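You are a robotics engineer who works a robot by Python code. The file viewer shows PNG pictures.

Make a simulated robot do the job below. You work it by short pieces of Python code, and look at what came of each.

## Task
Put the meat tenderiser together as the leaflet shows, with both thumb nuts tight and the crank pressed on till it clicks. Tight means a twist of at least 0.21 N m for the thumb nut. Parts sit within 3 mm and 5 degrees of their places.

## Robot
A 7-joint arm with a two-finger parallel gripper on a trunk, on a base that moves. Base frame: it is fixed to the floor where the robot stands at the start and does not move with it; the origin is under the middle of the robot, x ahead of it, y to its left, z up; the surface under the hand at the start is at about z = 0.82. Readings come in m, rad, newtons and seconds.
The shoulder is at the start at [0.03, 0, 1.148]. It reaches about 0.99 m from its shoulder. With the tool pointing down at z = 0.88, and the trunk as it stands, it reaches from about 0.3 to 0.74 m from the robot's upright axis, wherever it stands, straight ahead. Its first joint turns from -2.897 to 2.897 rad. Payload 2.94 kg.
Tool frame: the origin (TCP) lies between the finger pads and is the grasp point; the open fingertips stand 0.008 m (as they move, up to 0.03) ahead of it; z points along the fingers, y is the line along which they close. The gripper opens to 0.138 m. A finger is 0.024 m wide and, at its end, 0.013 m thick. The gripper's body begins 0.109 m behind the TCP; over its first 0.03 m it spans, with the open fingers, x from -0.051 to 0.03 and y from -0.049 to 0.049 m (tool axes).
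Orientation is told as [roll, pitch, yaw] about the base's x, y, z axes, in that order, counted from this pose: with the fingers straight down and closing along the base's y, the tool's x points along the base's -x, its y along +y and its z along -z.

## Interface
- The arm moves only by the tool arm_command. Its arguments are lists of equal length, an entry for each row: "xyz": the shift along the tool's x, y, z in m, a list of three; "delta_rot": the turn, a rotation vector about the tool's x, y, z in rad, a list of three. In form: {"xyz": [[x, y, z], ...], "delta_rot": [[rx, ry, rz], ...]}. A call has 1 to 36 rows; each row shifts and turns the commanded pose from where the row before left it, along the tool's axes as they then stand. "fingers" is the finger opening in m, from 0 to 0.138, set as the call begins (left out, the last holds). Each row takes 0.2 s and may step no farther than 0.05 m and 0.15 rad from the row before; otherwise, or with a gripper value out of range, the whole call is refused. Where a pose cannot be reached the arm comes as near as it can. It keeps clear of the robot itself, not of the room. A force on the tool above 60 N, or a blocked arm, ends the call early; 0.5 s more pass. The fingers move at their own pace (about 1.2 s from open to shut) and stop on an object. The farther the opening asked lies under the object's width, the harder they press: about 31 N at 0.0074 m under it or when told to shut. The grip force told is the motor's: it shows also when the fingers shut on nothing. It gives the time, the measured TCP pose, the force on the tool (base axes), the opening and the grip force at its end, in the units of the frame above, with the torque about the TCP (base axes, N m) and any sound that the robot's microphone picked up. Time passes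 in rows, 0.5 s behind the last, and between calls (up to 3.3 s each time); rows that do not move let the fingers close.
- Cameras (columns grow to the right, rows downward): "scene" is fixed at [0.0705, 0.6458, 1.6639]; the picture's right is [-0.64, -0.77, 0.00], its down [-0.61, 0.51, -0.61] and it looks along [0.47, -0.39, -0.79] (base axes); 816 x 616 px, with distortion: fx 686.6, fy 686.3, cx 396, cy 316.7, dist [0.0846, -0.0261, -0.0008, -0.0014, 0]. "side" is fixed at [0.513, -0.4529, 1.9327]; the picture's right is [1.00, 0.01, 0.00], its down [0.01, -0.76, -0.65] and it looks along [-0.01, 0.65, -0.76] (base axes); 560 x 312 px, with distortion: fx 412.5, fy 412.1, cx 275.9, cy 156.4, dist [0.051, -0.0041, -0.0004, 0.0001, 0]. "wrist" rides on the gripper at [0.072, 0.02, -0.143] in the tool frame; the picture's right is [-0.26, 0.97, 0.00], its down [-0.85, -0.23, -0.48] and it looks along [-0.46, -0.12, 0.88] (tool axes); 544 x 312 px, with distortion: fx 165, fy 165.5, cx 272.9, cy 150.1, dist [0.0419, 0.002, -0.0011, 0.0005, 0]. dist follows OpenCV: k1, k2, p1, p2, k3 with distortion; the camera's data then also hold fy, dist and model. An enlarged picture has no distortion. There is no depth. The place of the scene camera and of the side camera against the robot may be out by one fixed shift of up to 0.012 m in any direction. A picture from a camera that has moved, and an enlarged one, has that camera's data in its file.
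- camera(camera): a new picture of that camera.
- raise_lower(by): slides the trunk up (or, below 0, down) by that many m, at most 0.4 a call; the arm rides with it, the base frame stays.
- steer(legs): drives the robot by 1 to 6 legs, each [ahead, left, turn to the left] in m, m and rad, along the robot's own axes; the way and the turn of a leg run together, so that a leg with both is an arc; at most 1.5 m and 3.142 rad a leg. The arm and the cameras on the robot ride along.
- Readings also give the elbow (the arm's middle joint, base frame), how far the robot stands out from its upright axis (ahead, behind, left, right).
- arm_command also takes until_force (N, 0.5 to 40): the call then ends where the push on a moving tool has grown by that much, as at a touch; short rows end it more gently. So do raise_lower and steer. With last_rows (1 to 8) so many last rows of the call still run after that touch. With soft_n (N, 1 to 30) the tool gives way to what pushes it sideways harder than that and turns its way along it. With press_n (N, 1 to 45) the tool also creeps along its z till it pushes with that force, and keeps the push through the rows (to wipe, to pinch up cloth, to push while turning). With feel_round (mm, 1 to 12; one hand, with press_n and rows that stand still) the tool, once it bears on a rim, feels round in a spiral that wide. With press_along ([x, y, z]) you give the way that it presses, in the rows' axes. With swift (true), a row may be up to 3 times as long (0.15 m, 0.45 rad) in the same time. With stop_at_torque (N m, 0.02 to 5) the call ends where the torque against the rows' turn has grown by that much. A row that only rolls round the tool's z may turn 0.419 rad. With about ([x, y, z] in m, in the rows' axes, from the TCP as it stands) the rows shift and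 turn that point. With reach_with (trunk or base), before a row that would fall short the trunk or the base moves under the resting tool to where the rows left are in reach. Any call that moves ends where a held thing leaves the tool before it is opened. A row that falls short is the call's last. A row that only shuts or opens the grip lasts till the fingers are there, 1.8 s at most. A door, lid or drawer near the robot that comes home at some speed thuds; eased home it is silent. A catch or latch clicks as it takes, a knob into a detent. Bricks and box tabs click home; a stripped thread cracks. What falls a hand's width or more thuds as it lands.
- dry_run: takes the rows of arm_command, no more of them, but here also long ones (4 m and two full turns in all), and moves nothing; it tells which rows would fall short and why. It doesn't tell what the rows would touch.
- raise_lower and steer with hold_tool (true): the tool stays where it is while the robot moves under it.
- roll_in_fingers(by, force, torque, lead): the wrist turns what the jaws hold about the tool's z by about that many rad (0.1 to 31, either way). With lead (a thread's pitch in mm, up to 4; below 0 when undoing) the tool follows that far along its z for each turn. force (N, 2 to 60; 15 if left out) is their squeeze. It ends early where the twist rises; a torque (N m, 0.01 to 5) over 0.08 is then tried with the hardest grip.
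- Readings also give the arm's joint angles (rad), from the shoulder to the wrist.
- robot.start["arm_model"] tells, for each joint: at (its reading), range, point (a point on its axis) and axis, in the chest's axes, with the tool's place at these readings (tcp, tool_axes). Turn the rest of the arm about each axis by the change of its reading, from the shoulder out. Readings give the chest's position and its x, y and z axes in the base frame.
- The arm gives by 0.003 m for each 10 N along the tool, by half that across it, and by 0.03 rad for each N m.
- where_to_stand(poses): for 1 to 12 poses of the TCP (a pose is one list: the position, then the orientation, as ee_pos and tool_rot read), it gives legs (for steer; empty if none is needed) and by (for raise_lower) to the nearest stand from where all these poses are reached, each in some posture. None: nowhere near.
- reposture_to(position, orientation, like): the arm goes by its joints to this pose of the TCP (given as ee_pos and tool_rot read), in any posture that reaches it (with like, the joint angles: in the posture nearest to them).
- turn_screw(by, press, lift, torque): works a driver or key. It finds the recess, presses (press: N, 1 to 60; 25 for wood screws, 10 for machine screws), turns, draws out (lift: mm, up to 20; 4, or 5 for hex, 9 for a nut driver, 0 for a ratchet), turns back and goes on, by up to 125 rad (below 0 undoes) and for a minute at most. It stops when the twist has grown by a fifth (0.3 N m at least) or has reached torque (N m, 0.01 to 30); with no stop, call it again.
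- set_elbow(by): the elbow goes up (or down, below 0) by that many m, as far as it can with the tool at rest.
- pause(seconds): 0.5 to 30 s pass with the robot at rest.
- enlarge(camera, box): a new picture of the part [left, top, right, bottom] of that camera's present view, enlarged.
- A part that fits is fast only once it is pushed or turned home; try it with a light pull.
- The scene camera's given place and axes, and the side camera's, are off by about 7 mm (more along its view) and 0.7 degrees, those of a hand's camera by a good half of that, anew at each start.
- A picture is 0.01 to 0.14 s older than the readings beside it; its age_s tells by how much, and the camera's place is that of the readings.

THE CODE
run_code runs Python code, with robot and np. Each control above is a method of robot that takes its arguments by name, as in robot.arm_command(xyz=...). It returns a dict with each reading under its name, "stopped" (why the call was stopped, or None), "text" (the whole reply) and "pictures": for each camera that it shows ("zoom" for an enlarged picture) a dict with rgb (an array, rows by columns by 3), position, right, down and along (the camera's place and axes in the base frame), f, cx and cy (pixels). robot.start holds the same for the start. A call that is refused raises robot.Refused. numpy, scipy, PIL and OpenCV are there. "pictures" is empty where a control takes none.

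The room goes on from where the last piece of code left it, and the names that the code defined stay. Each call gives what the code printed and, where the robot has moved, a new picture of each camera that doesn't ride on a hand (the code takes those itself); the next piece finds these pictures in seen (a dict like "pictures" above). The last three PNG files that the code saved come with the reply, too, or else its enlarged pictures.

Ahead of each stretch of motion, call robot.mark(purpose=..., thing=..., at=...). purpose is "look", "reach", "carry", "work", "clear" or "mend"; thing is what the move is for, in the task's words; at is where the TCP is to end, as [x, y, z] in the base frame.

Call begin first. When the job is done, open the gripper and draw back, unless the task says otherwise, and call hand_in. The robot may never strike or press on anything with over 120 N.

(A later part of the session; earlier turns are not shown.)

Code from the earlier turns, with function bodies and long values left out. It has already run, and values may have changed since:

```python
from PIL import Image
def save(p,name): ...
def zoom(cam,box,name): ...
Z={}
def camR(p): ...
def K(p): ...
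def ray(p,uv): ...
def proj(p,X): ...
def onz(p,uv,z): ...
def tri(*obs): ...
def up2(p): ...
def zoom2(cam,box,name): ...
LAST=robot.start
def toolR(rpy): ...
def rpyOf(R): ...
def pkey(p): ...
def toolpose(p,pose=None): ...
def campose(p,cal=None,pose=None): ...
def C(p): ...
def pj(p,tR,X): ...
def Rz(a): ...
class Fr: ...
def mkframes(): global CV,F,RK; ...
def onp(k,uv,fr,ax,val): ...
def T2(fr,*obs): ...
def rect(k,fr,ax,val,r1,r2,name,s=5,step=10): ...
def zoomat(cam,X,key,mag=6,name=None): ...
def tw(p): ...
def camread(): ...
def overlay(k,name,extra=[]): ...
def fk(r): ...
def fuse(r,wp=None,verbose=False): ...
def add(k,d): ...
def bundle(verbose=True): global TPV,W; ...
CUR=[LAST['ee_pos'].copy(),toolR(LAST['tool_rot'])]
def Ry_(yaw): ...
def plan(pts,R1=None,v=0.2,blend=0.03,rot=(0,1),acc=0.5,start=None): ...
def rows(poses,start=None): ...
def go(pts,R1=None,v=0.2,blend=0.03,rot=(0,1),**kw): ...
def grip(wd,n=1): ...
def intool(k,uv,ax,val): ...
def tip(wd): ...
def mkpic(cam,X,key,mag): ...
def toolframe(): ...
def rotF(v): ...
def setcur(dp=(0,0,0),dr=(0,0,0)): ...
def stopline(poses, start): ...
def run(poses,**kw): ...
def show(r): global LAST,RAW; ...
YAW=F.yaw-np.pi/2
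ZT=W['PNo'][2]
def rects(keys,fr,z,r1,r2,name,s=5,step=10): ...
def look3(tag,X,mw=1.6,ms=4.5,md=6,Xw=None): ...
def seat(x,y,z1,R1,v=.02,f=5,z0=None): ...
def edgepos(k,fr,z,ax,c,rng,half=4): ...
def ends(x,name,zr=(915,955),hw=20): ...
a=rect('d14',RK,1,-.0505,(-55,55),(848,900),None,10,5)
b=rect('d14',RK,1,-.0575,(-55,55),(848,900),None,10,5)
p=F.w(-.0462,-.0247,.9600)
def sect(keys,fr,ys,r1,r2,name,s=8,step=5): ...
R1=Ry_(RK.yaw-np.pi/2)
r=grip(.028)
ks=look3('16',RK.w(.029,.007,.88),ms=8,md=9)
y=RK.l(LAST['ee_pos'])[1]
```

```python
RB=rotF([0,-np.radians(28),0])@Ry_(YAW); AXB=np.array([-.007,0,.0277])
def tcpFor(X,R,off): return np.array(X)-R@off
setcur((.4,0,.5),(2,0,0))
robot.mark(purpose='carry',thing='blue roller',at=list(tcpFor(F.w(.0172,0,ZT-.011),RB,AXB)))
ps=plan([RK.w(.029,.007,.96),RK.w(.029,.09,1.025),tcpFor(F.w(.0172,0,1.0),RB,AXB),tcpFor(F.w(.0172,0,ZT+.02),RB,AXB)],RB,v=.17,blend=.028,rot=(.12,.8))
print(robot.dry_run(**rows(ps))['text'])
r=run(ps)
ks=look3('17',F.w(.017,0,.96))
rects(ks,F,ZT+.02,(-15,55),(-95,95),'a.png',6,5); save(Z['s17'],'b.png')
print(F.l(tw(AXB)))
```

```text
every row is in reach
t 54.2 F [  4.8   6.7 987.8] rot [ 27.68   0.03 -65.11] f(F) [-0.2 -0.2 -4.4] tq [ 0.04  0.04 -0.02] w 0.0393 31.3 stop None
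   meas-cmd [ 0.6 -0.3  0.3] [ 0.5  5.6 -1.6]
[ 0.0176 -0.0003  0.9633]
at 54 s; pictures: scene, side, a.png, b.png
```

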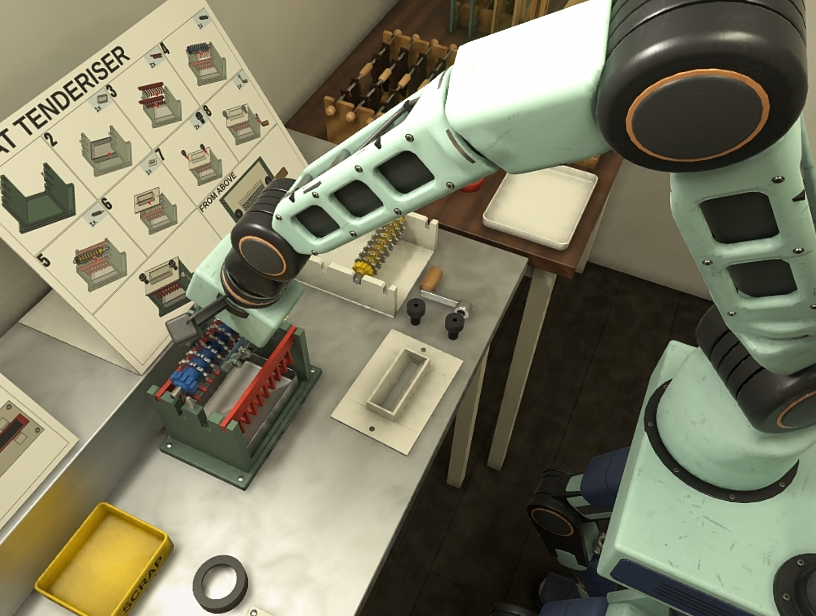

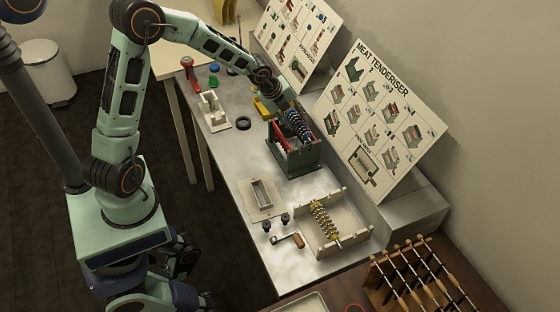

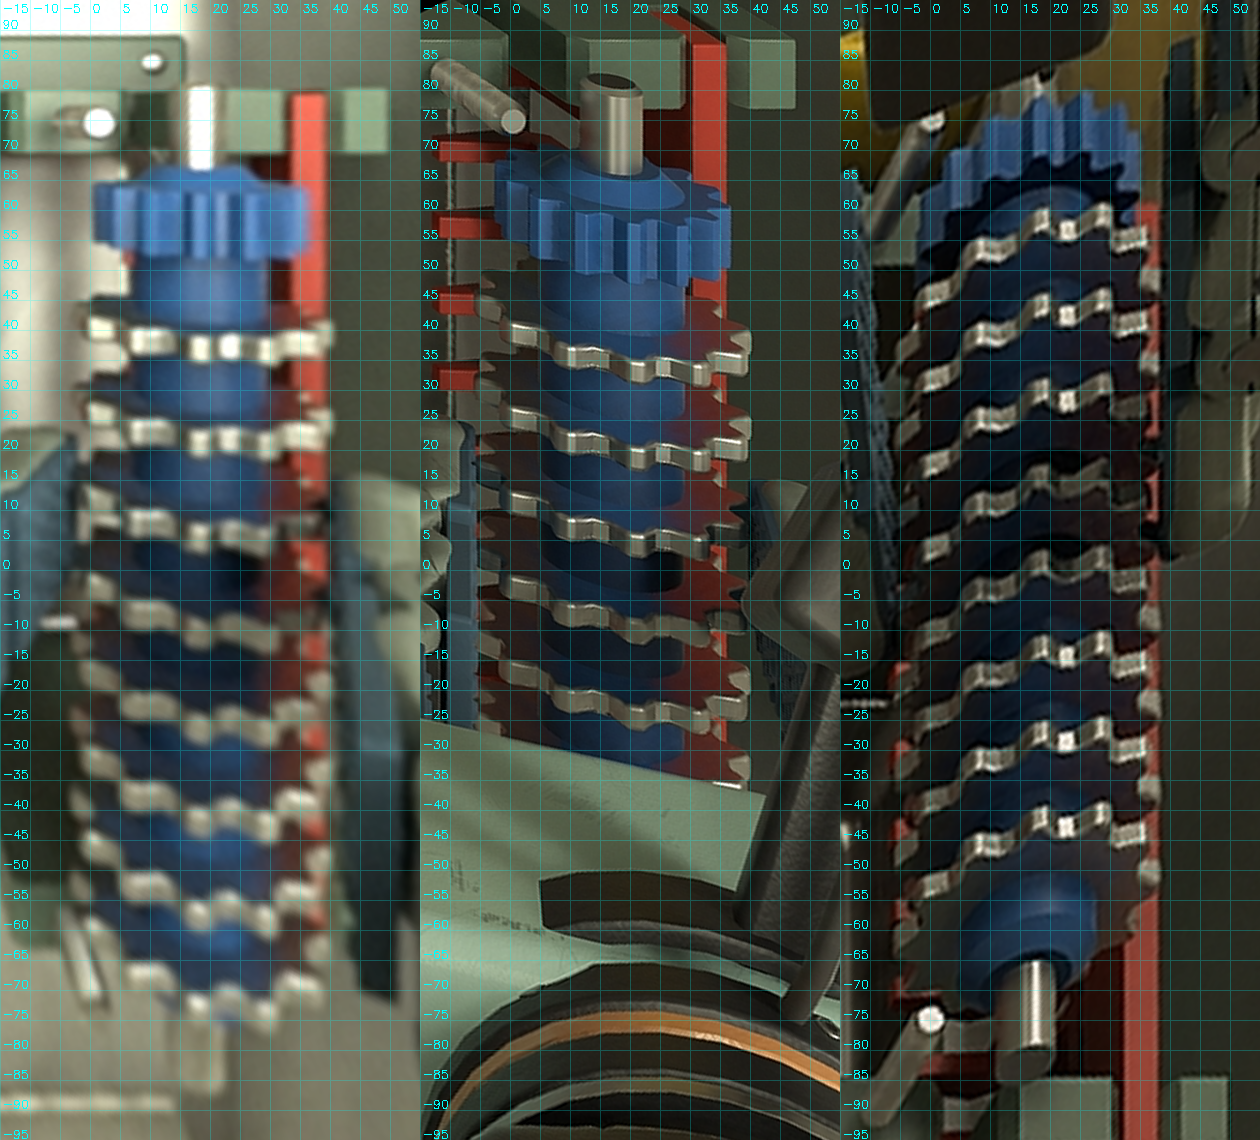

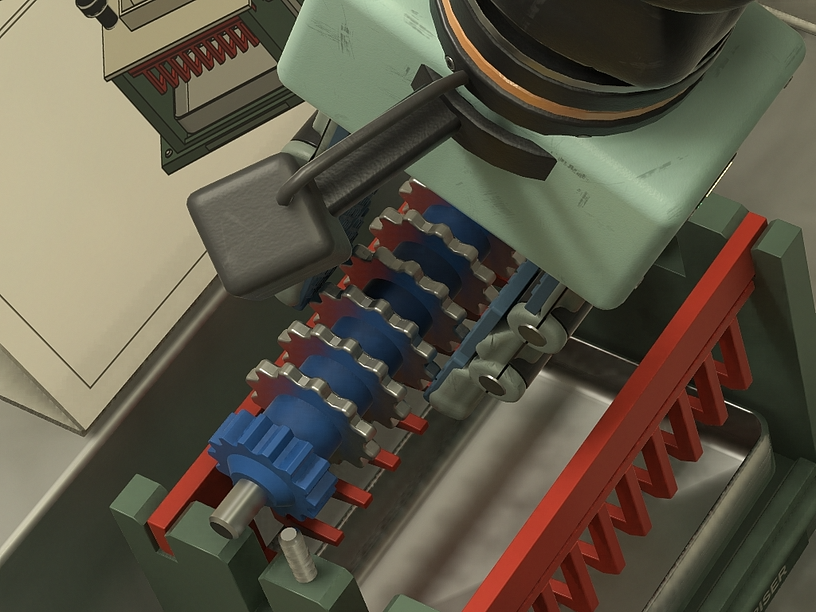

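```python
P=F.l(tcpFor(F.w(.0176,.0006,ZT-.0105),RB,AXB))
r=seat(P[0],P[1],P[2],RB,v=.025,f=4)
print(F.l(tw(AXB)))
ends(.017,'a.png',(905,950),22); ks=look3('18',F.w(.017,0,.94),ms=5,md=8); save(Z['d18'],'b.png'); save(Z['w18'],'c.png')
```

```text
t 58.1 F [  4.9   8.  957.9] rot [ 27.83   0.01 -65.  ] f(F) [-0.6 -0.6 -0.6] tq [-0.03 -0.02 -0.02] w 0.0393 31.4 stop None
   meas-cmd [0.3 0.4 0.9] [0.2 3.  0.3]
[0.0178 0.001  0.9334]
at 59 s; pictures: scene, side, a.png, b.png, c.png
```

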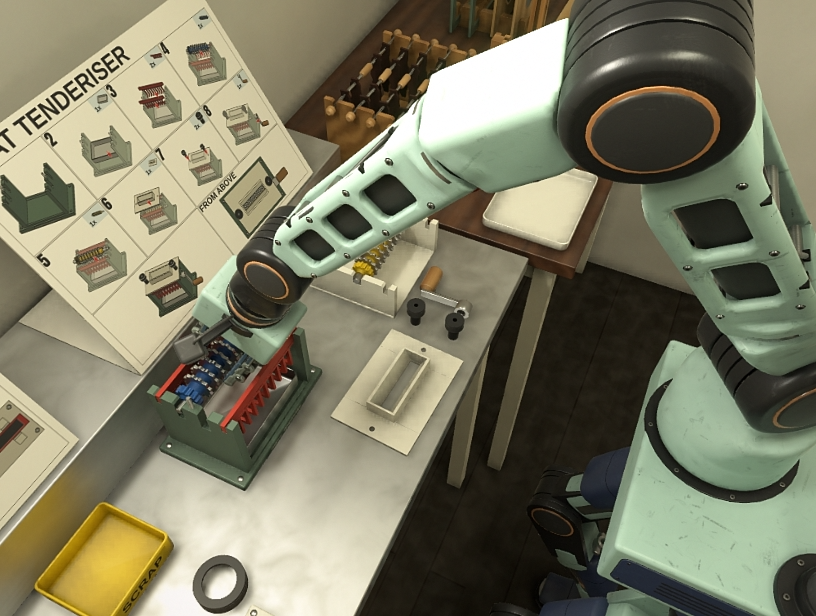

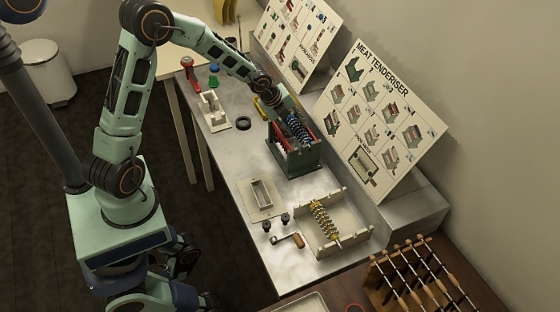

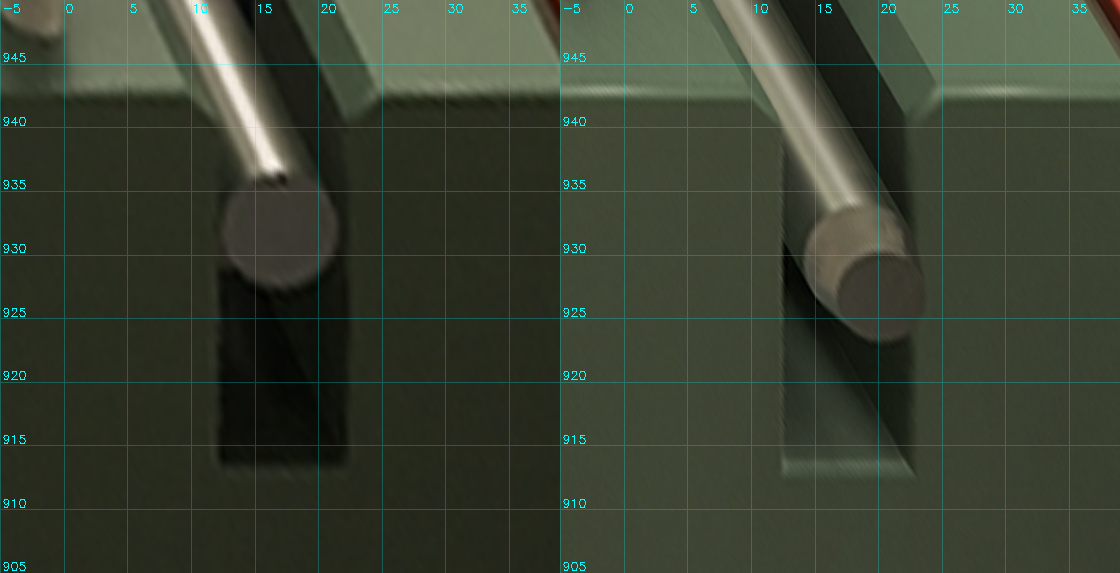

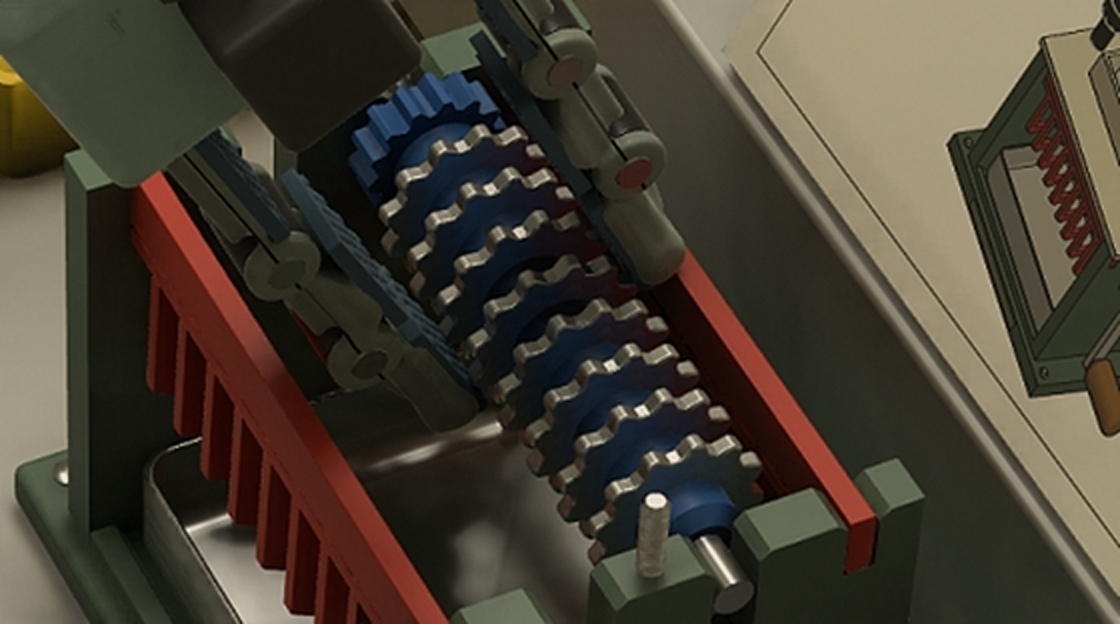

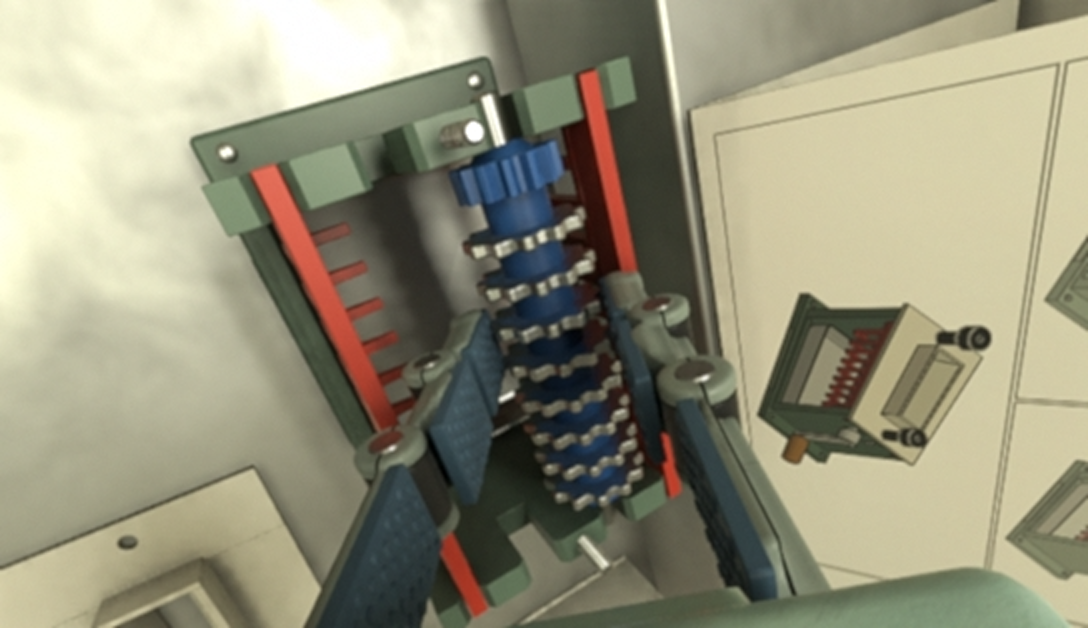

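```python
robot.mark(purpose='clear',thing='blue roller',at=list(CUR[0]-RB[:,2]*.05))
r=run([(CUR[0],RB),(CUR[0],RB),(CUR[0]-RB[:,2]*.002,RB)],fingers=.046)
ends(.017,'a.png',(905,950),22); ks=look3('19',F.w(.017,0,.94),ms=5,md=8); save(Z['d19'],'b.png'); save(Z['w19'],'c.png')
```

```text
t 59.7 F [  3.5   9.8 959.5] rot [ 27.84   0.02 -64.98] f(F) [-0.5  0.4  0.5] tq [-0.   -0.01  0.01] w 0.046 0.0 stop None
   meas-cmd [-0.1  2.2  0.8] [0.3 2.8 0.7]
at 60 s; pictures: scene, side, a.png, b.png, c.png
```

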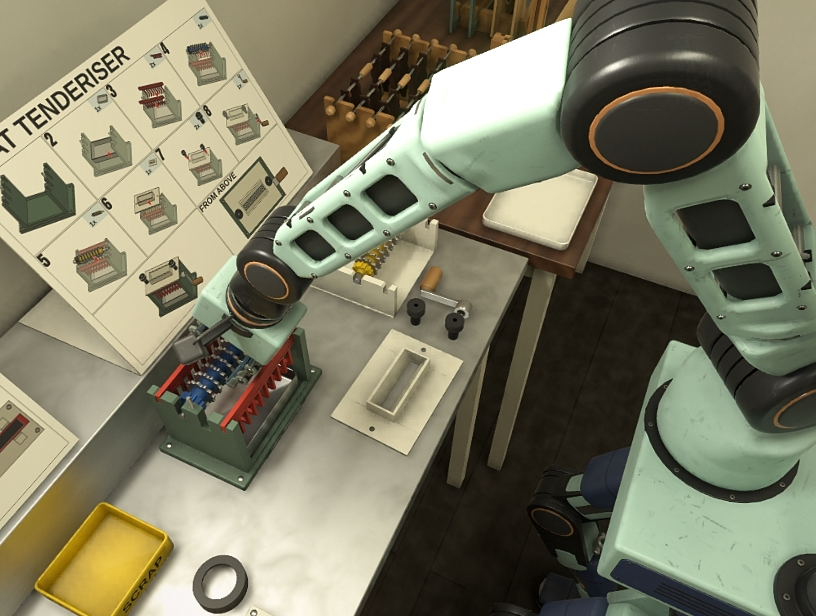

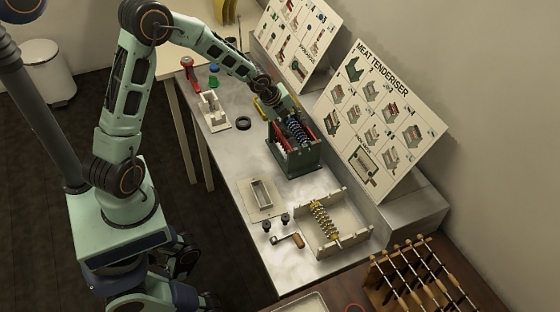

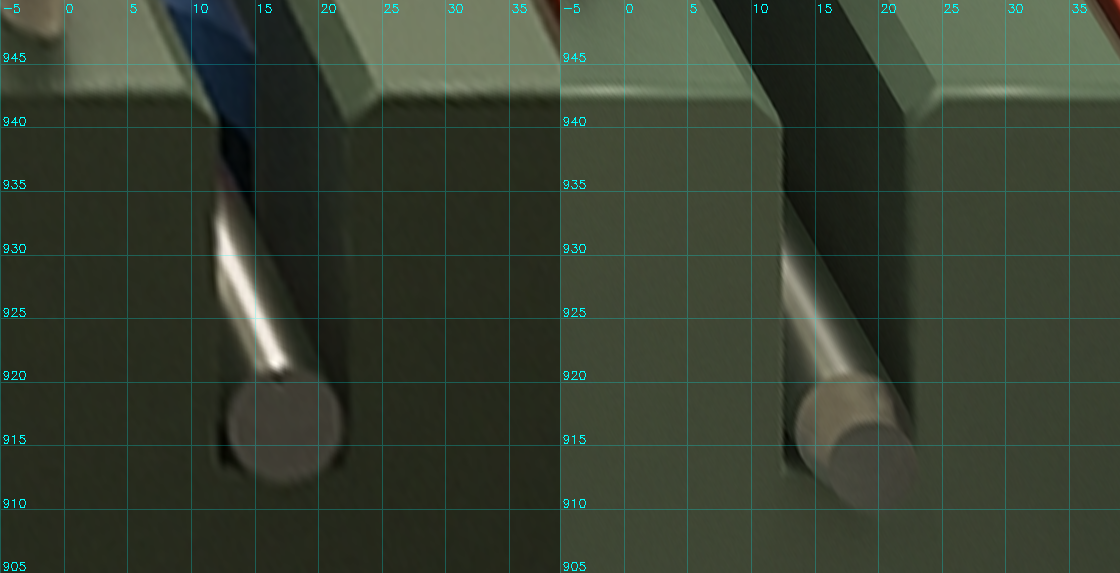

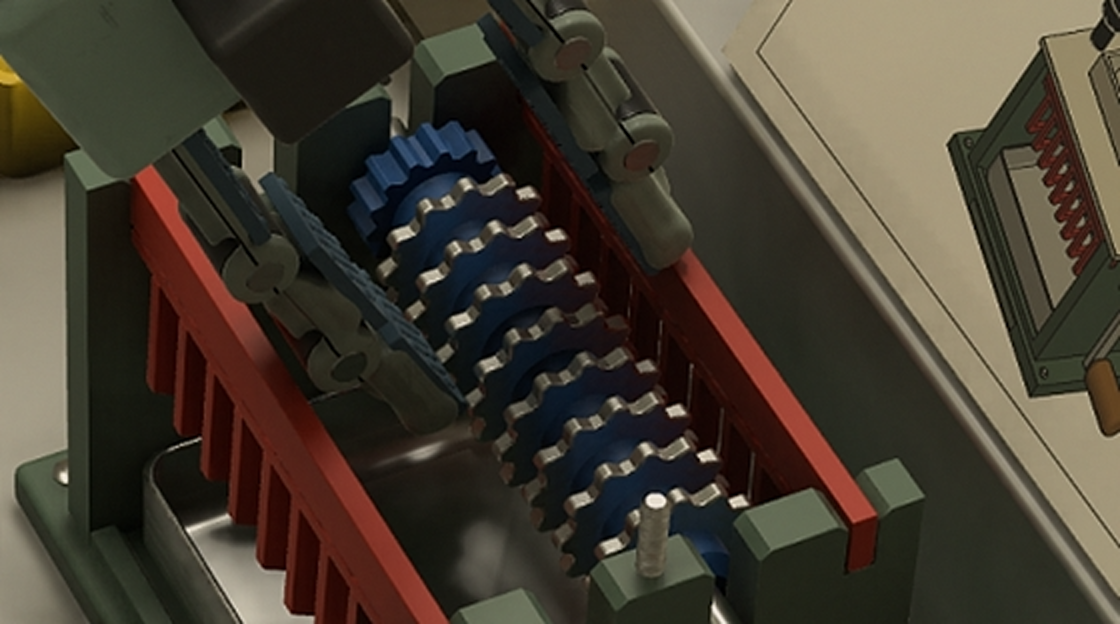

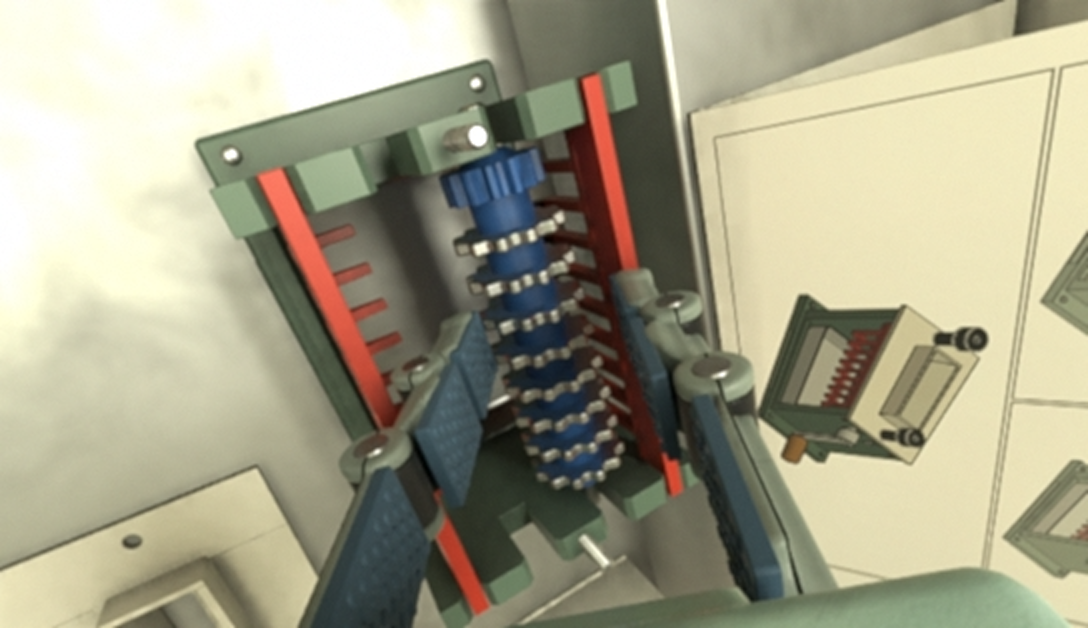

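```python
robot.mark(purpose='reach',thing='yellow roller',at=list(RK.w(-.027,0,.9016)))
setcur((.2,.5,.7))
R1=Ry_(RK.yaw-np.pi/2)
r=go([F.w(-.012,.007,1.03),RK.w(-.027,0,1.0),RK.w(-.027,0,.9016)],R1,blend=.04,rot=(.1,.7),fingers=.049)
ks=look3('20',RK.w(-.027,0,.88),ms=8,md=9); y=RK.l(LAST['ee_pos'])[1]; print(RK.l(LAST['ee_pos']))
sect(ks[1:],RK,[y+.012,y-.012],(-75,20),(850,925),'a.png')
```

```text
t 63.3 F [ -50.9 -315.6  902.5] rot [  0.05  -0.05 -65.  ] f(F) [-0.4  1.1 -0.1] tq [ 0.02 -0.02 -0.05] w 0.049 0.1 stop None
   meas-cmd [ 1.2 -0.8  0.9] [-0.8 -0.9  0.6]
[-0.0258 -0.0008  0.9025]
at 63 s; pictures: scene, side, a.png
```

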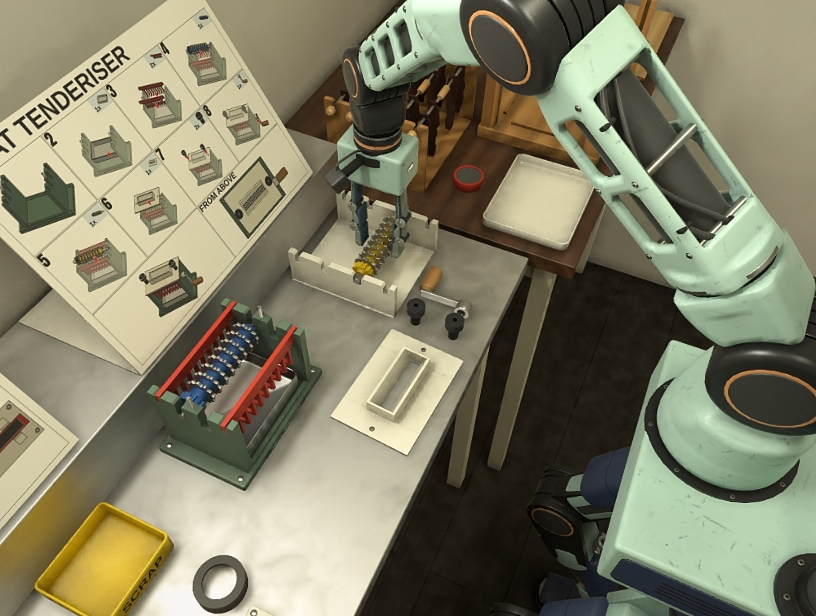

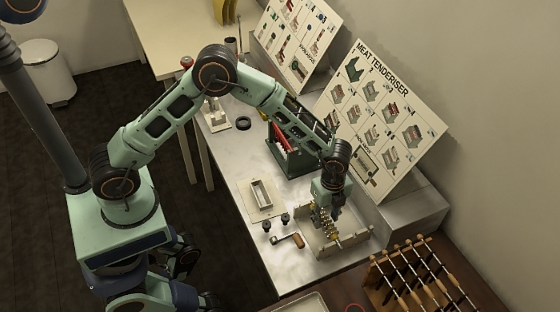

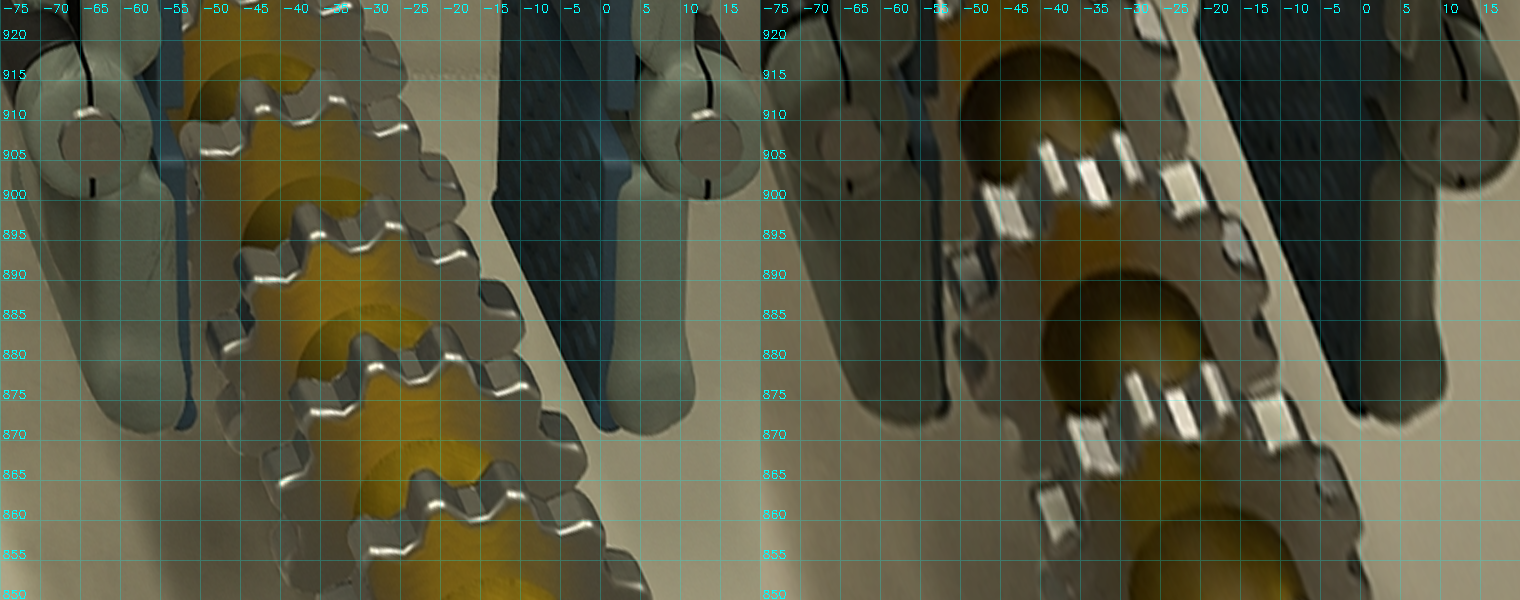

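```python
setcur((.9,-.4,.5))
r=run([(RK.w(-.027,0,.9018),CUR[1])]*3,fingers=.028)
assert .037<r['grip_width']<.042
RY=rotF([0,np.radians(6),0])@Ry_(YAW); AXY=np.array([0,0,.028])
robot.mark(purpose='carry',thing='yellow roller',at=list(tcpFor(F.w(-.0167,0,ZT),RY,AXY)))
r=go([RK.w(-.027,0,.96),RK.w(-.02,.085,1.028),tcpFor(F.w(-.0167,0,1.0),RY,AXY),tcpFor(F.w(-.0167,0,ZT+.02),RY,AXY)],RY,v=.17,blend=.028,rot=(.12,.8))
ks=look3('21',F.w(-.017,0,.96))
rects(ks,F,ZT+.02,(-50,20),(-110,95),'a.png',6,5); save(Z['s21'],'b.png')
print(F.l(tw(AXY)))
```

```text
t 64.0 F [ -51.6 -314.7  902.4] rot [  0.03  -0.06 -64.98] f(F) [0.2 0.  0.5] tq [-0.   -0.03  0.01] w 0.0395 31.1 stop None
    {'mean force': [0.51, -0.23, 0.6]}
   meas-cmd [0.5 0.1 0.6] [-1.1 -0.4  0.9]
t 67.4 F [-14.9   0.4 989.7] rot [ -6.     0.09 -64.85] f(F) [ 0.   0.8 -2.4] tq [-0.01 -0.02  0.03] w 0.0395 30.8 stop None
   meas-cmd [-1.1  0.4 -1.2] [1.5 0.  2.9]
[-0.0178  0.0004  0.9618]
at 67 s; pictures: scene, side, a.png, b.png
```

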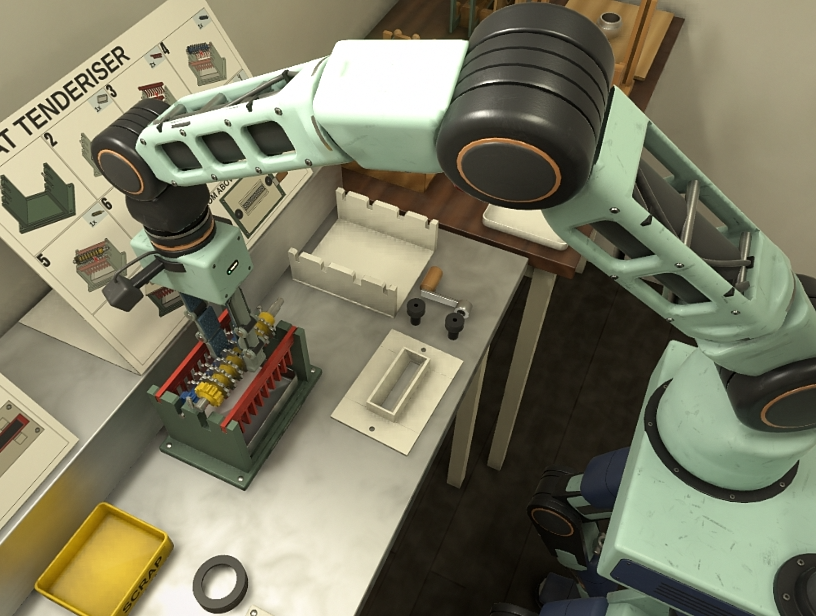

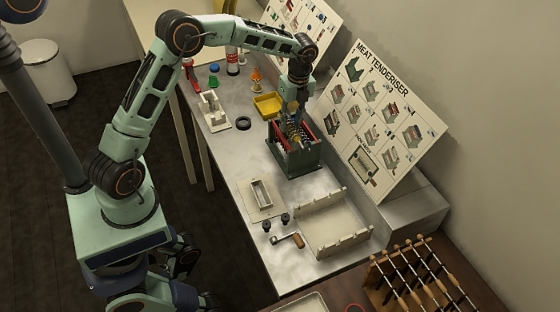

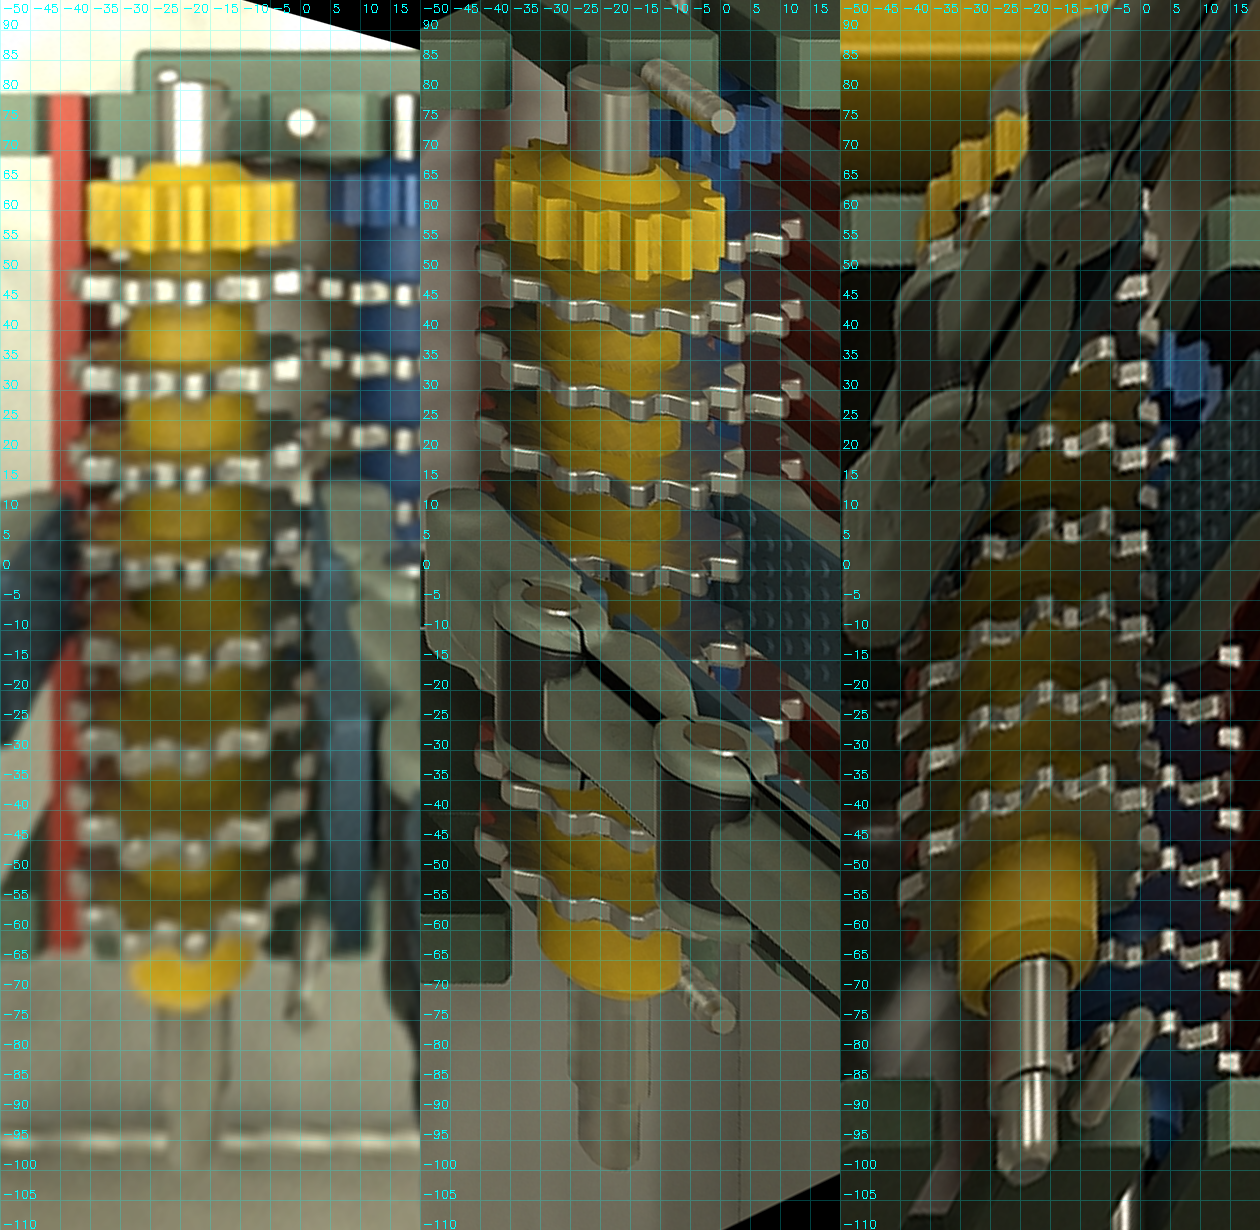

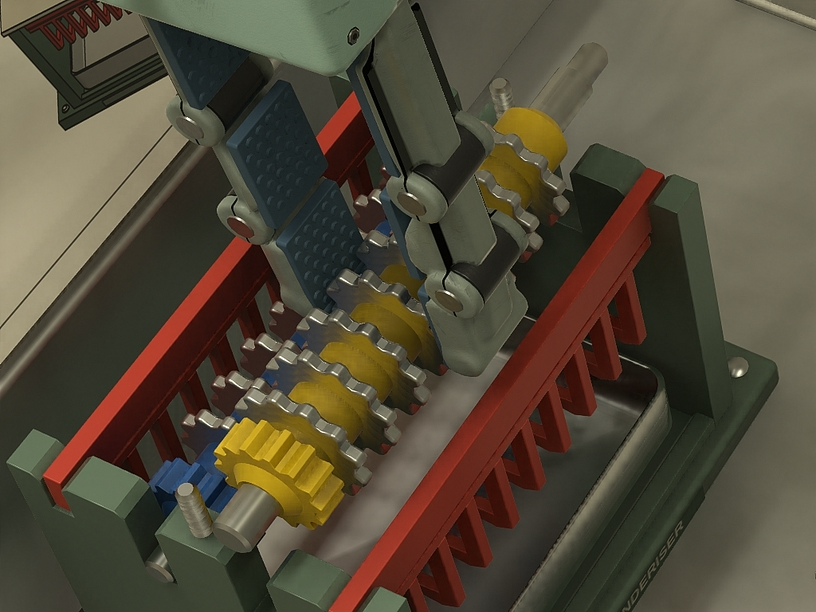

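```python
setcur((-1.3,0,-1.),(0,0,1))
P=F.l(tcpFor(F.w(-.0167,0,ZT+.0005),RY,AXY))
r=seat(P[0],P[1],P[2],RY,v=.025,f=4)
print(F.l(tw(AXY)))
ks=look3('22',F.w(-.017,0,.94))
rects(ks,F,tw(AXY)[2],(-50,20),(-110,95),'a.png',6,5); ends(-.017,'b.png',(905,955),22)
```

```text
t 68.9 F [-14.5   0.3 972. ] rot [ -6.09  -0.03 -64.89] f(F) [-0.2  0.1 -3.6] tq [-0.02 -0.02 -0.02] w 0.0395 30.8 stop None
   meas-cmd [-0.7  0.3  0.6] [-0.5  1.6  2.2]
[-0.0174  0.0003  0.9442]
at 69 s; pictures: scene, side, a.png, b.png
```

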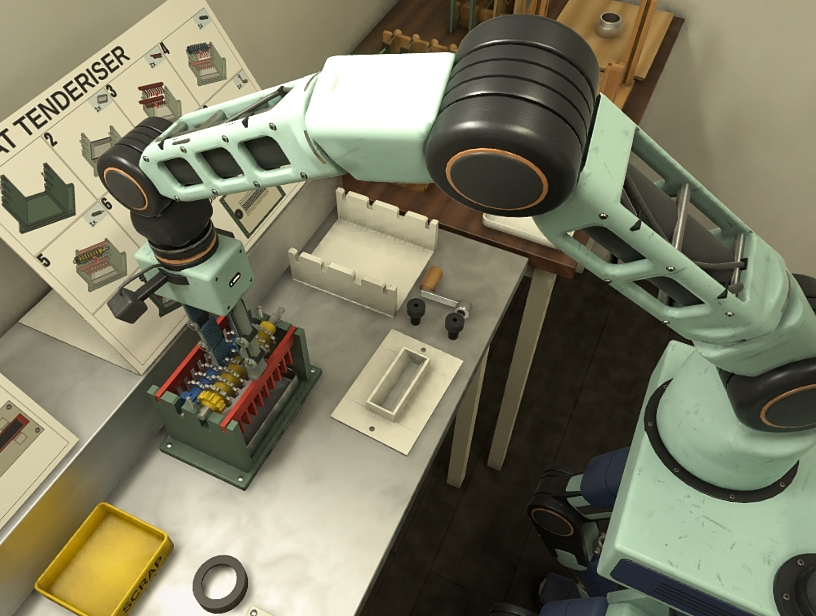

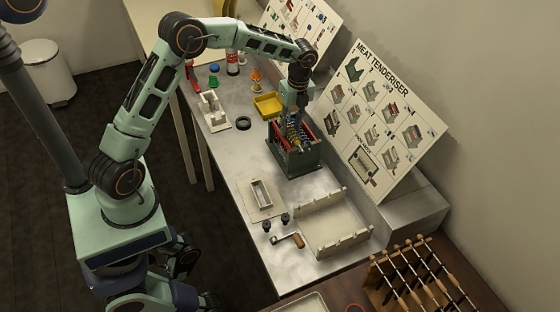

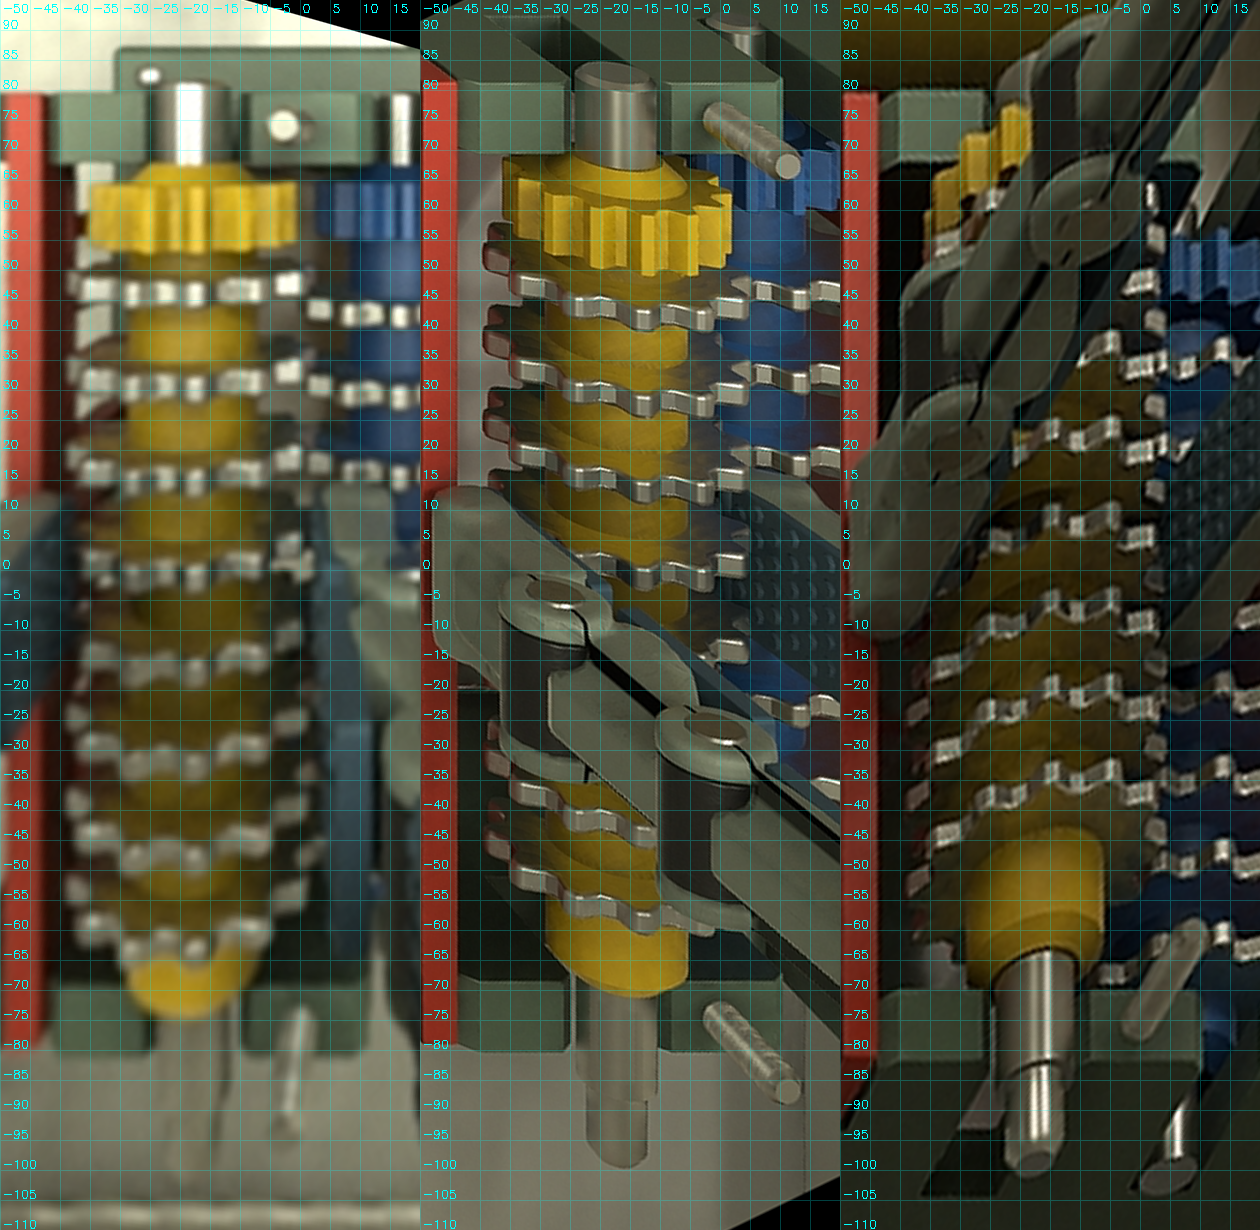

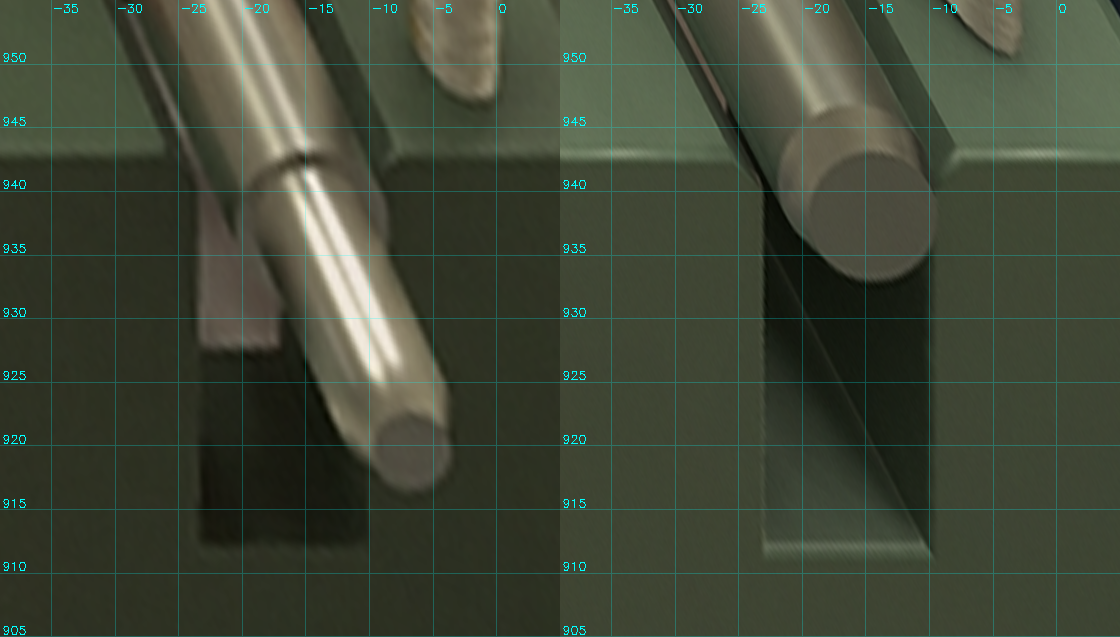

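```python
robot.mark(purpose='clear',thing='yellow roller',at=list(CUR[0]+[0,0,.002]))
r=run([(CUR[0]+[0,0,-.001],RY),(CUR[0]+[0,0,-.001],RY),(CUR[0]+[0,0,.001],RY)],fingers=.044)
ks=look3('23',F.w(0,0,.93),ms=4,md=5.5)
rects(ks,F,ZT-.025,(-50,45),(-110,95),'a.png',5,5); ends(0,'b.png',(895,950),32); save(Z['s23'],'c.png')
```

```text
t 70.0 F [-13.6   1.1 973. ] rot [ -6.01   0.02 -64.85] f(F) [0.5 0.3 0.4] tq [ 0.01  0.   -0.02] w 0.0437 0.0 stop None
   meas-cmd [0.2 1.1 0.6] [0.4 0.2 3. ]
at 71 s; pictures: scene, side, a.png, b.png, c.png
```

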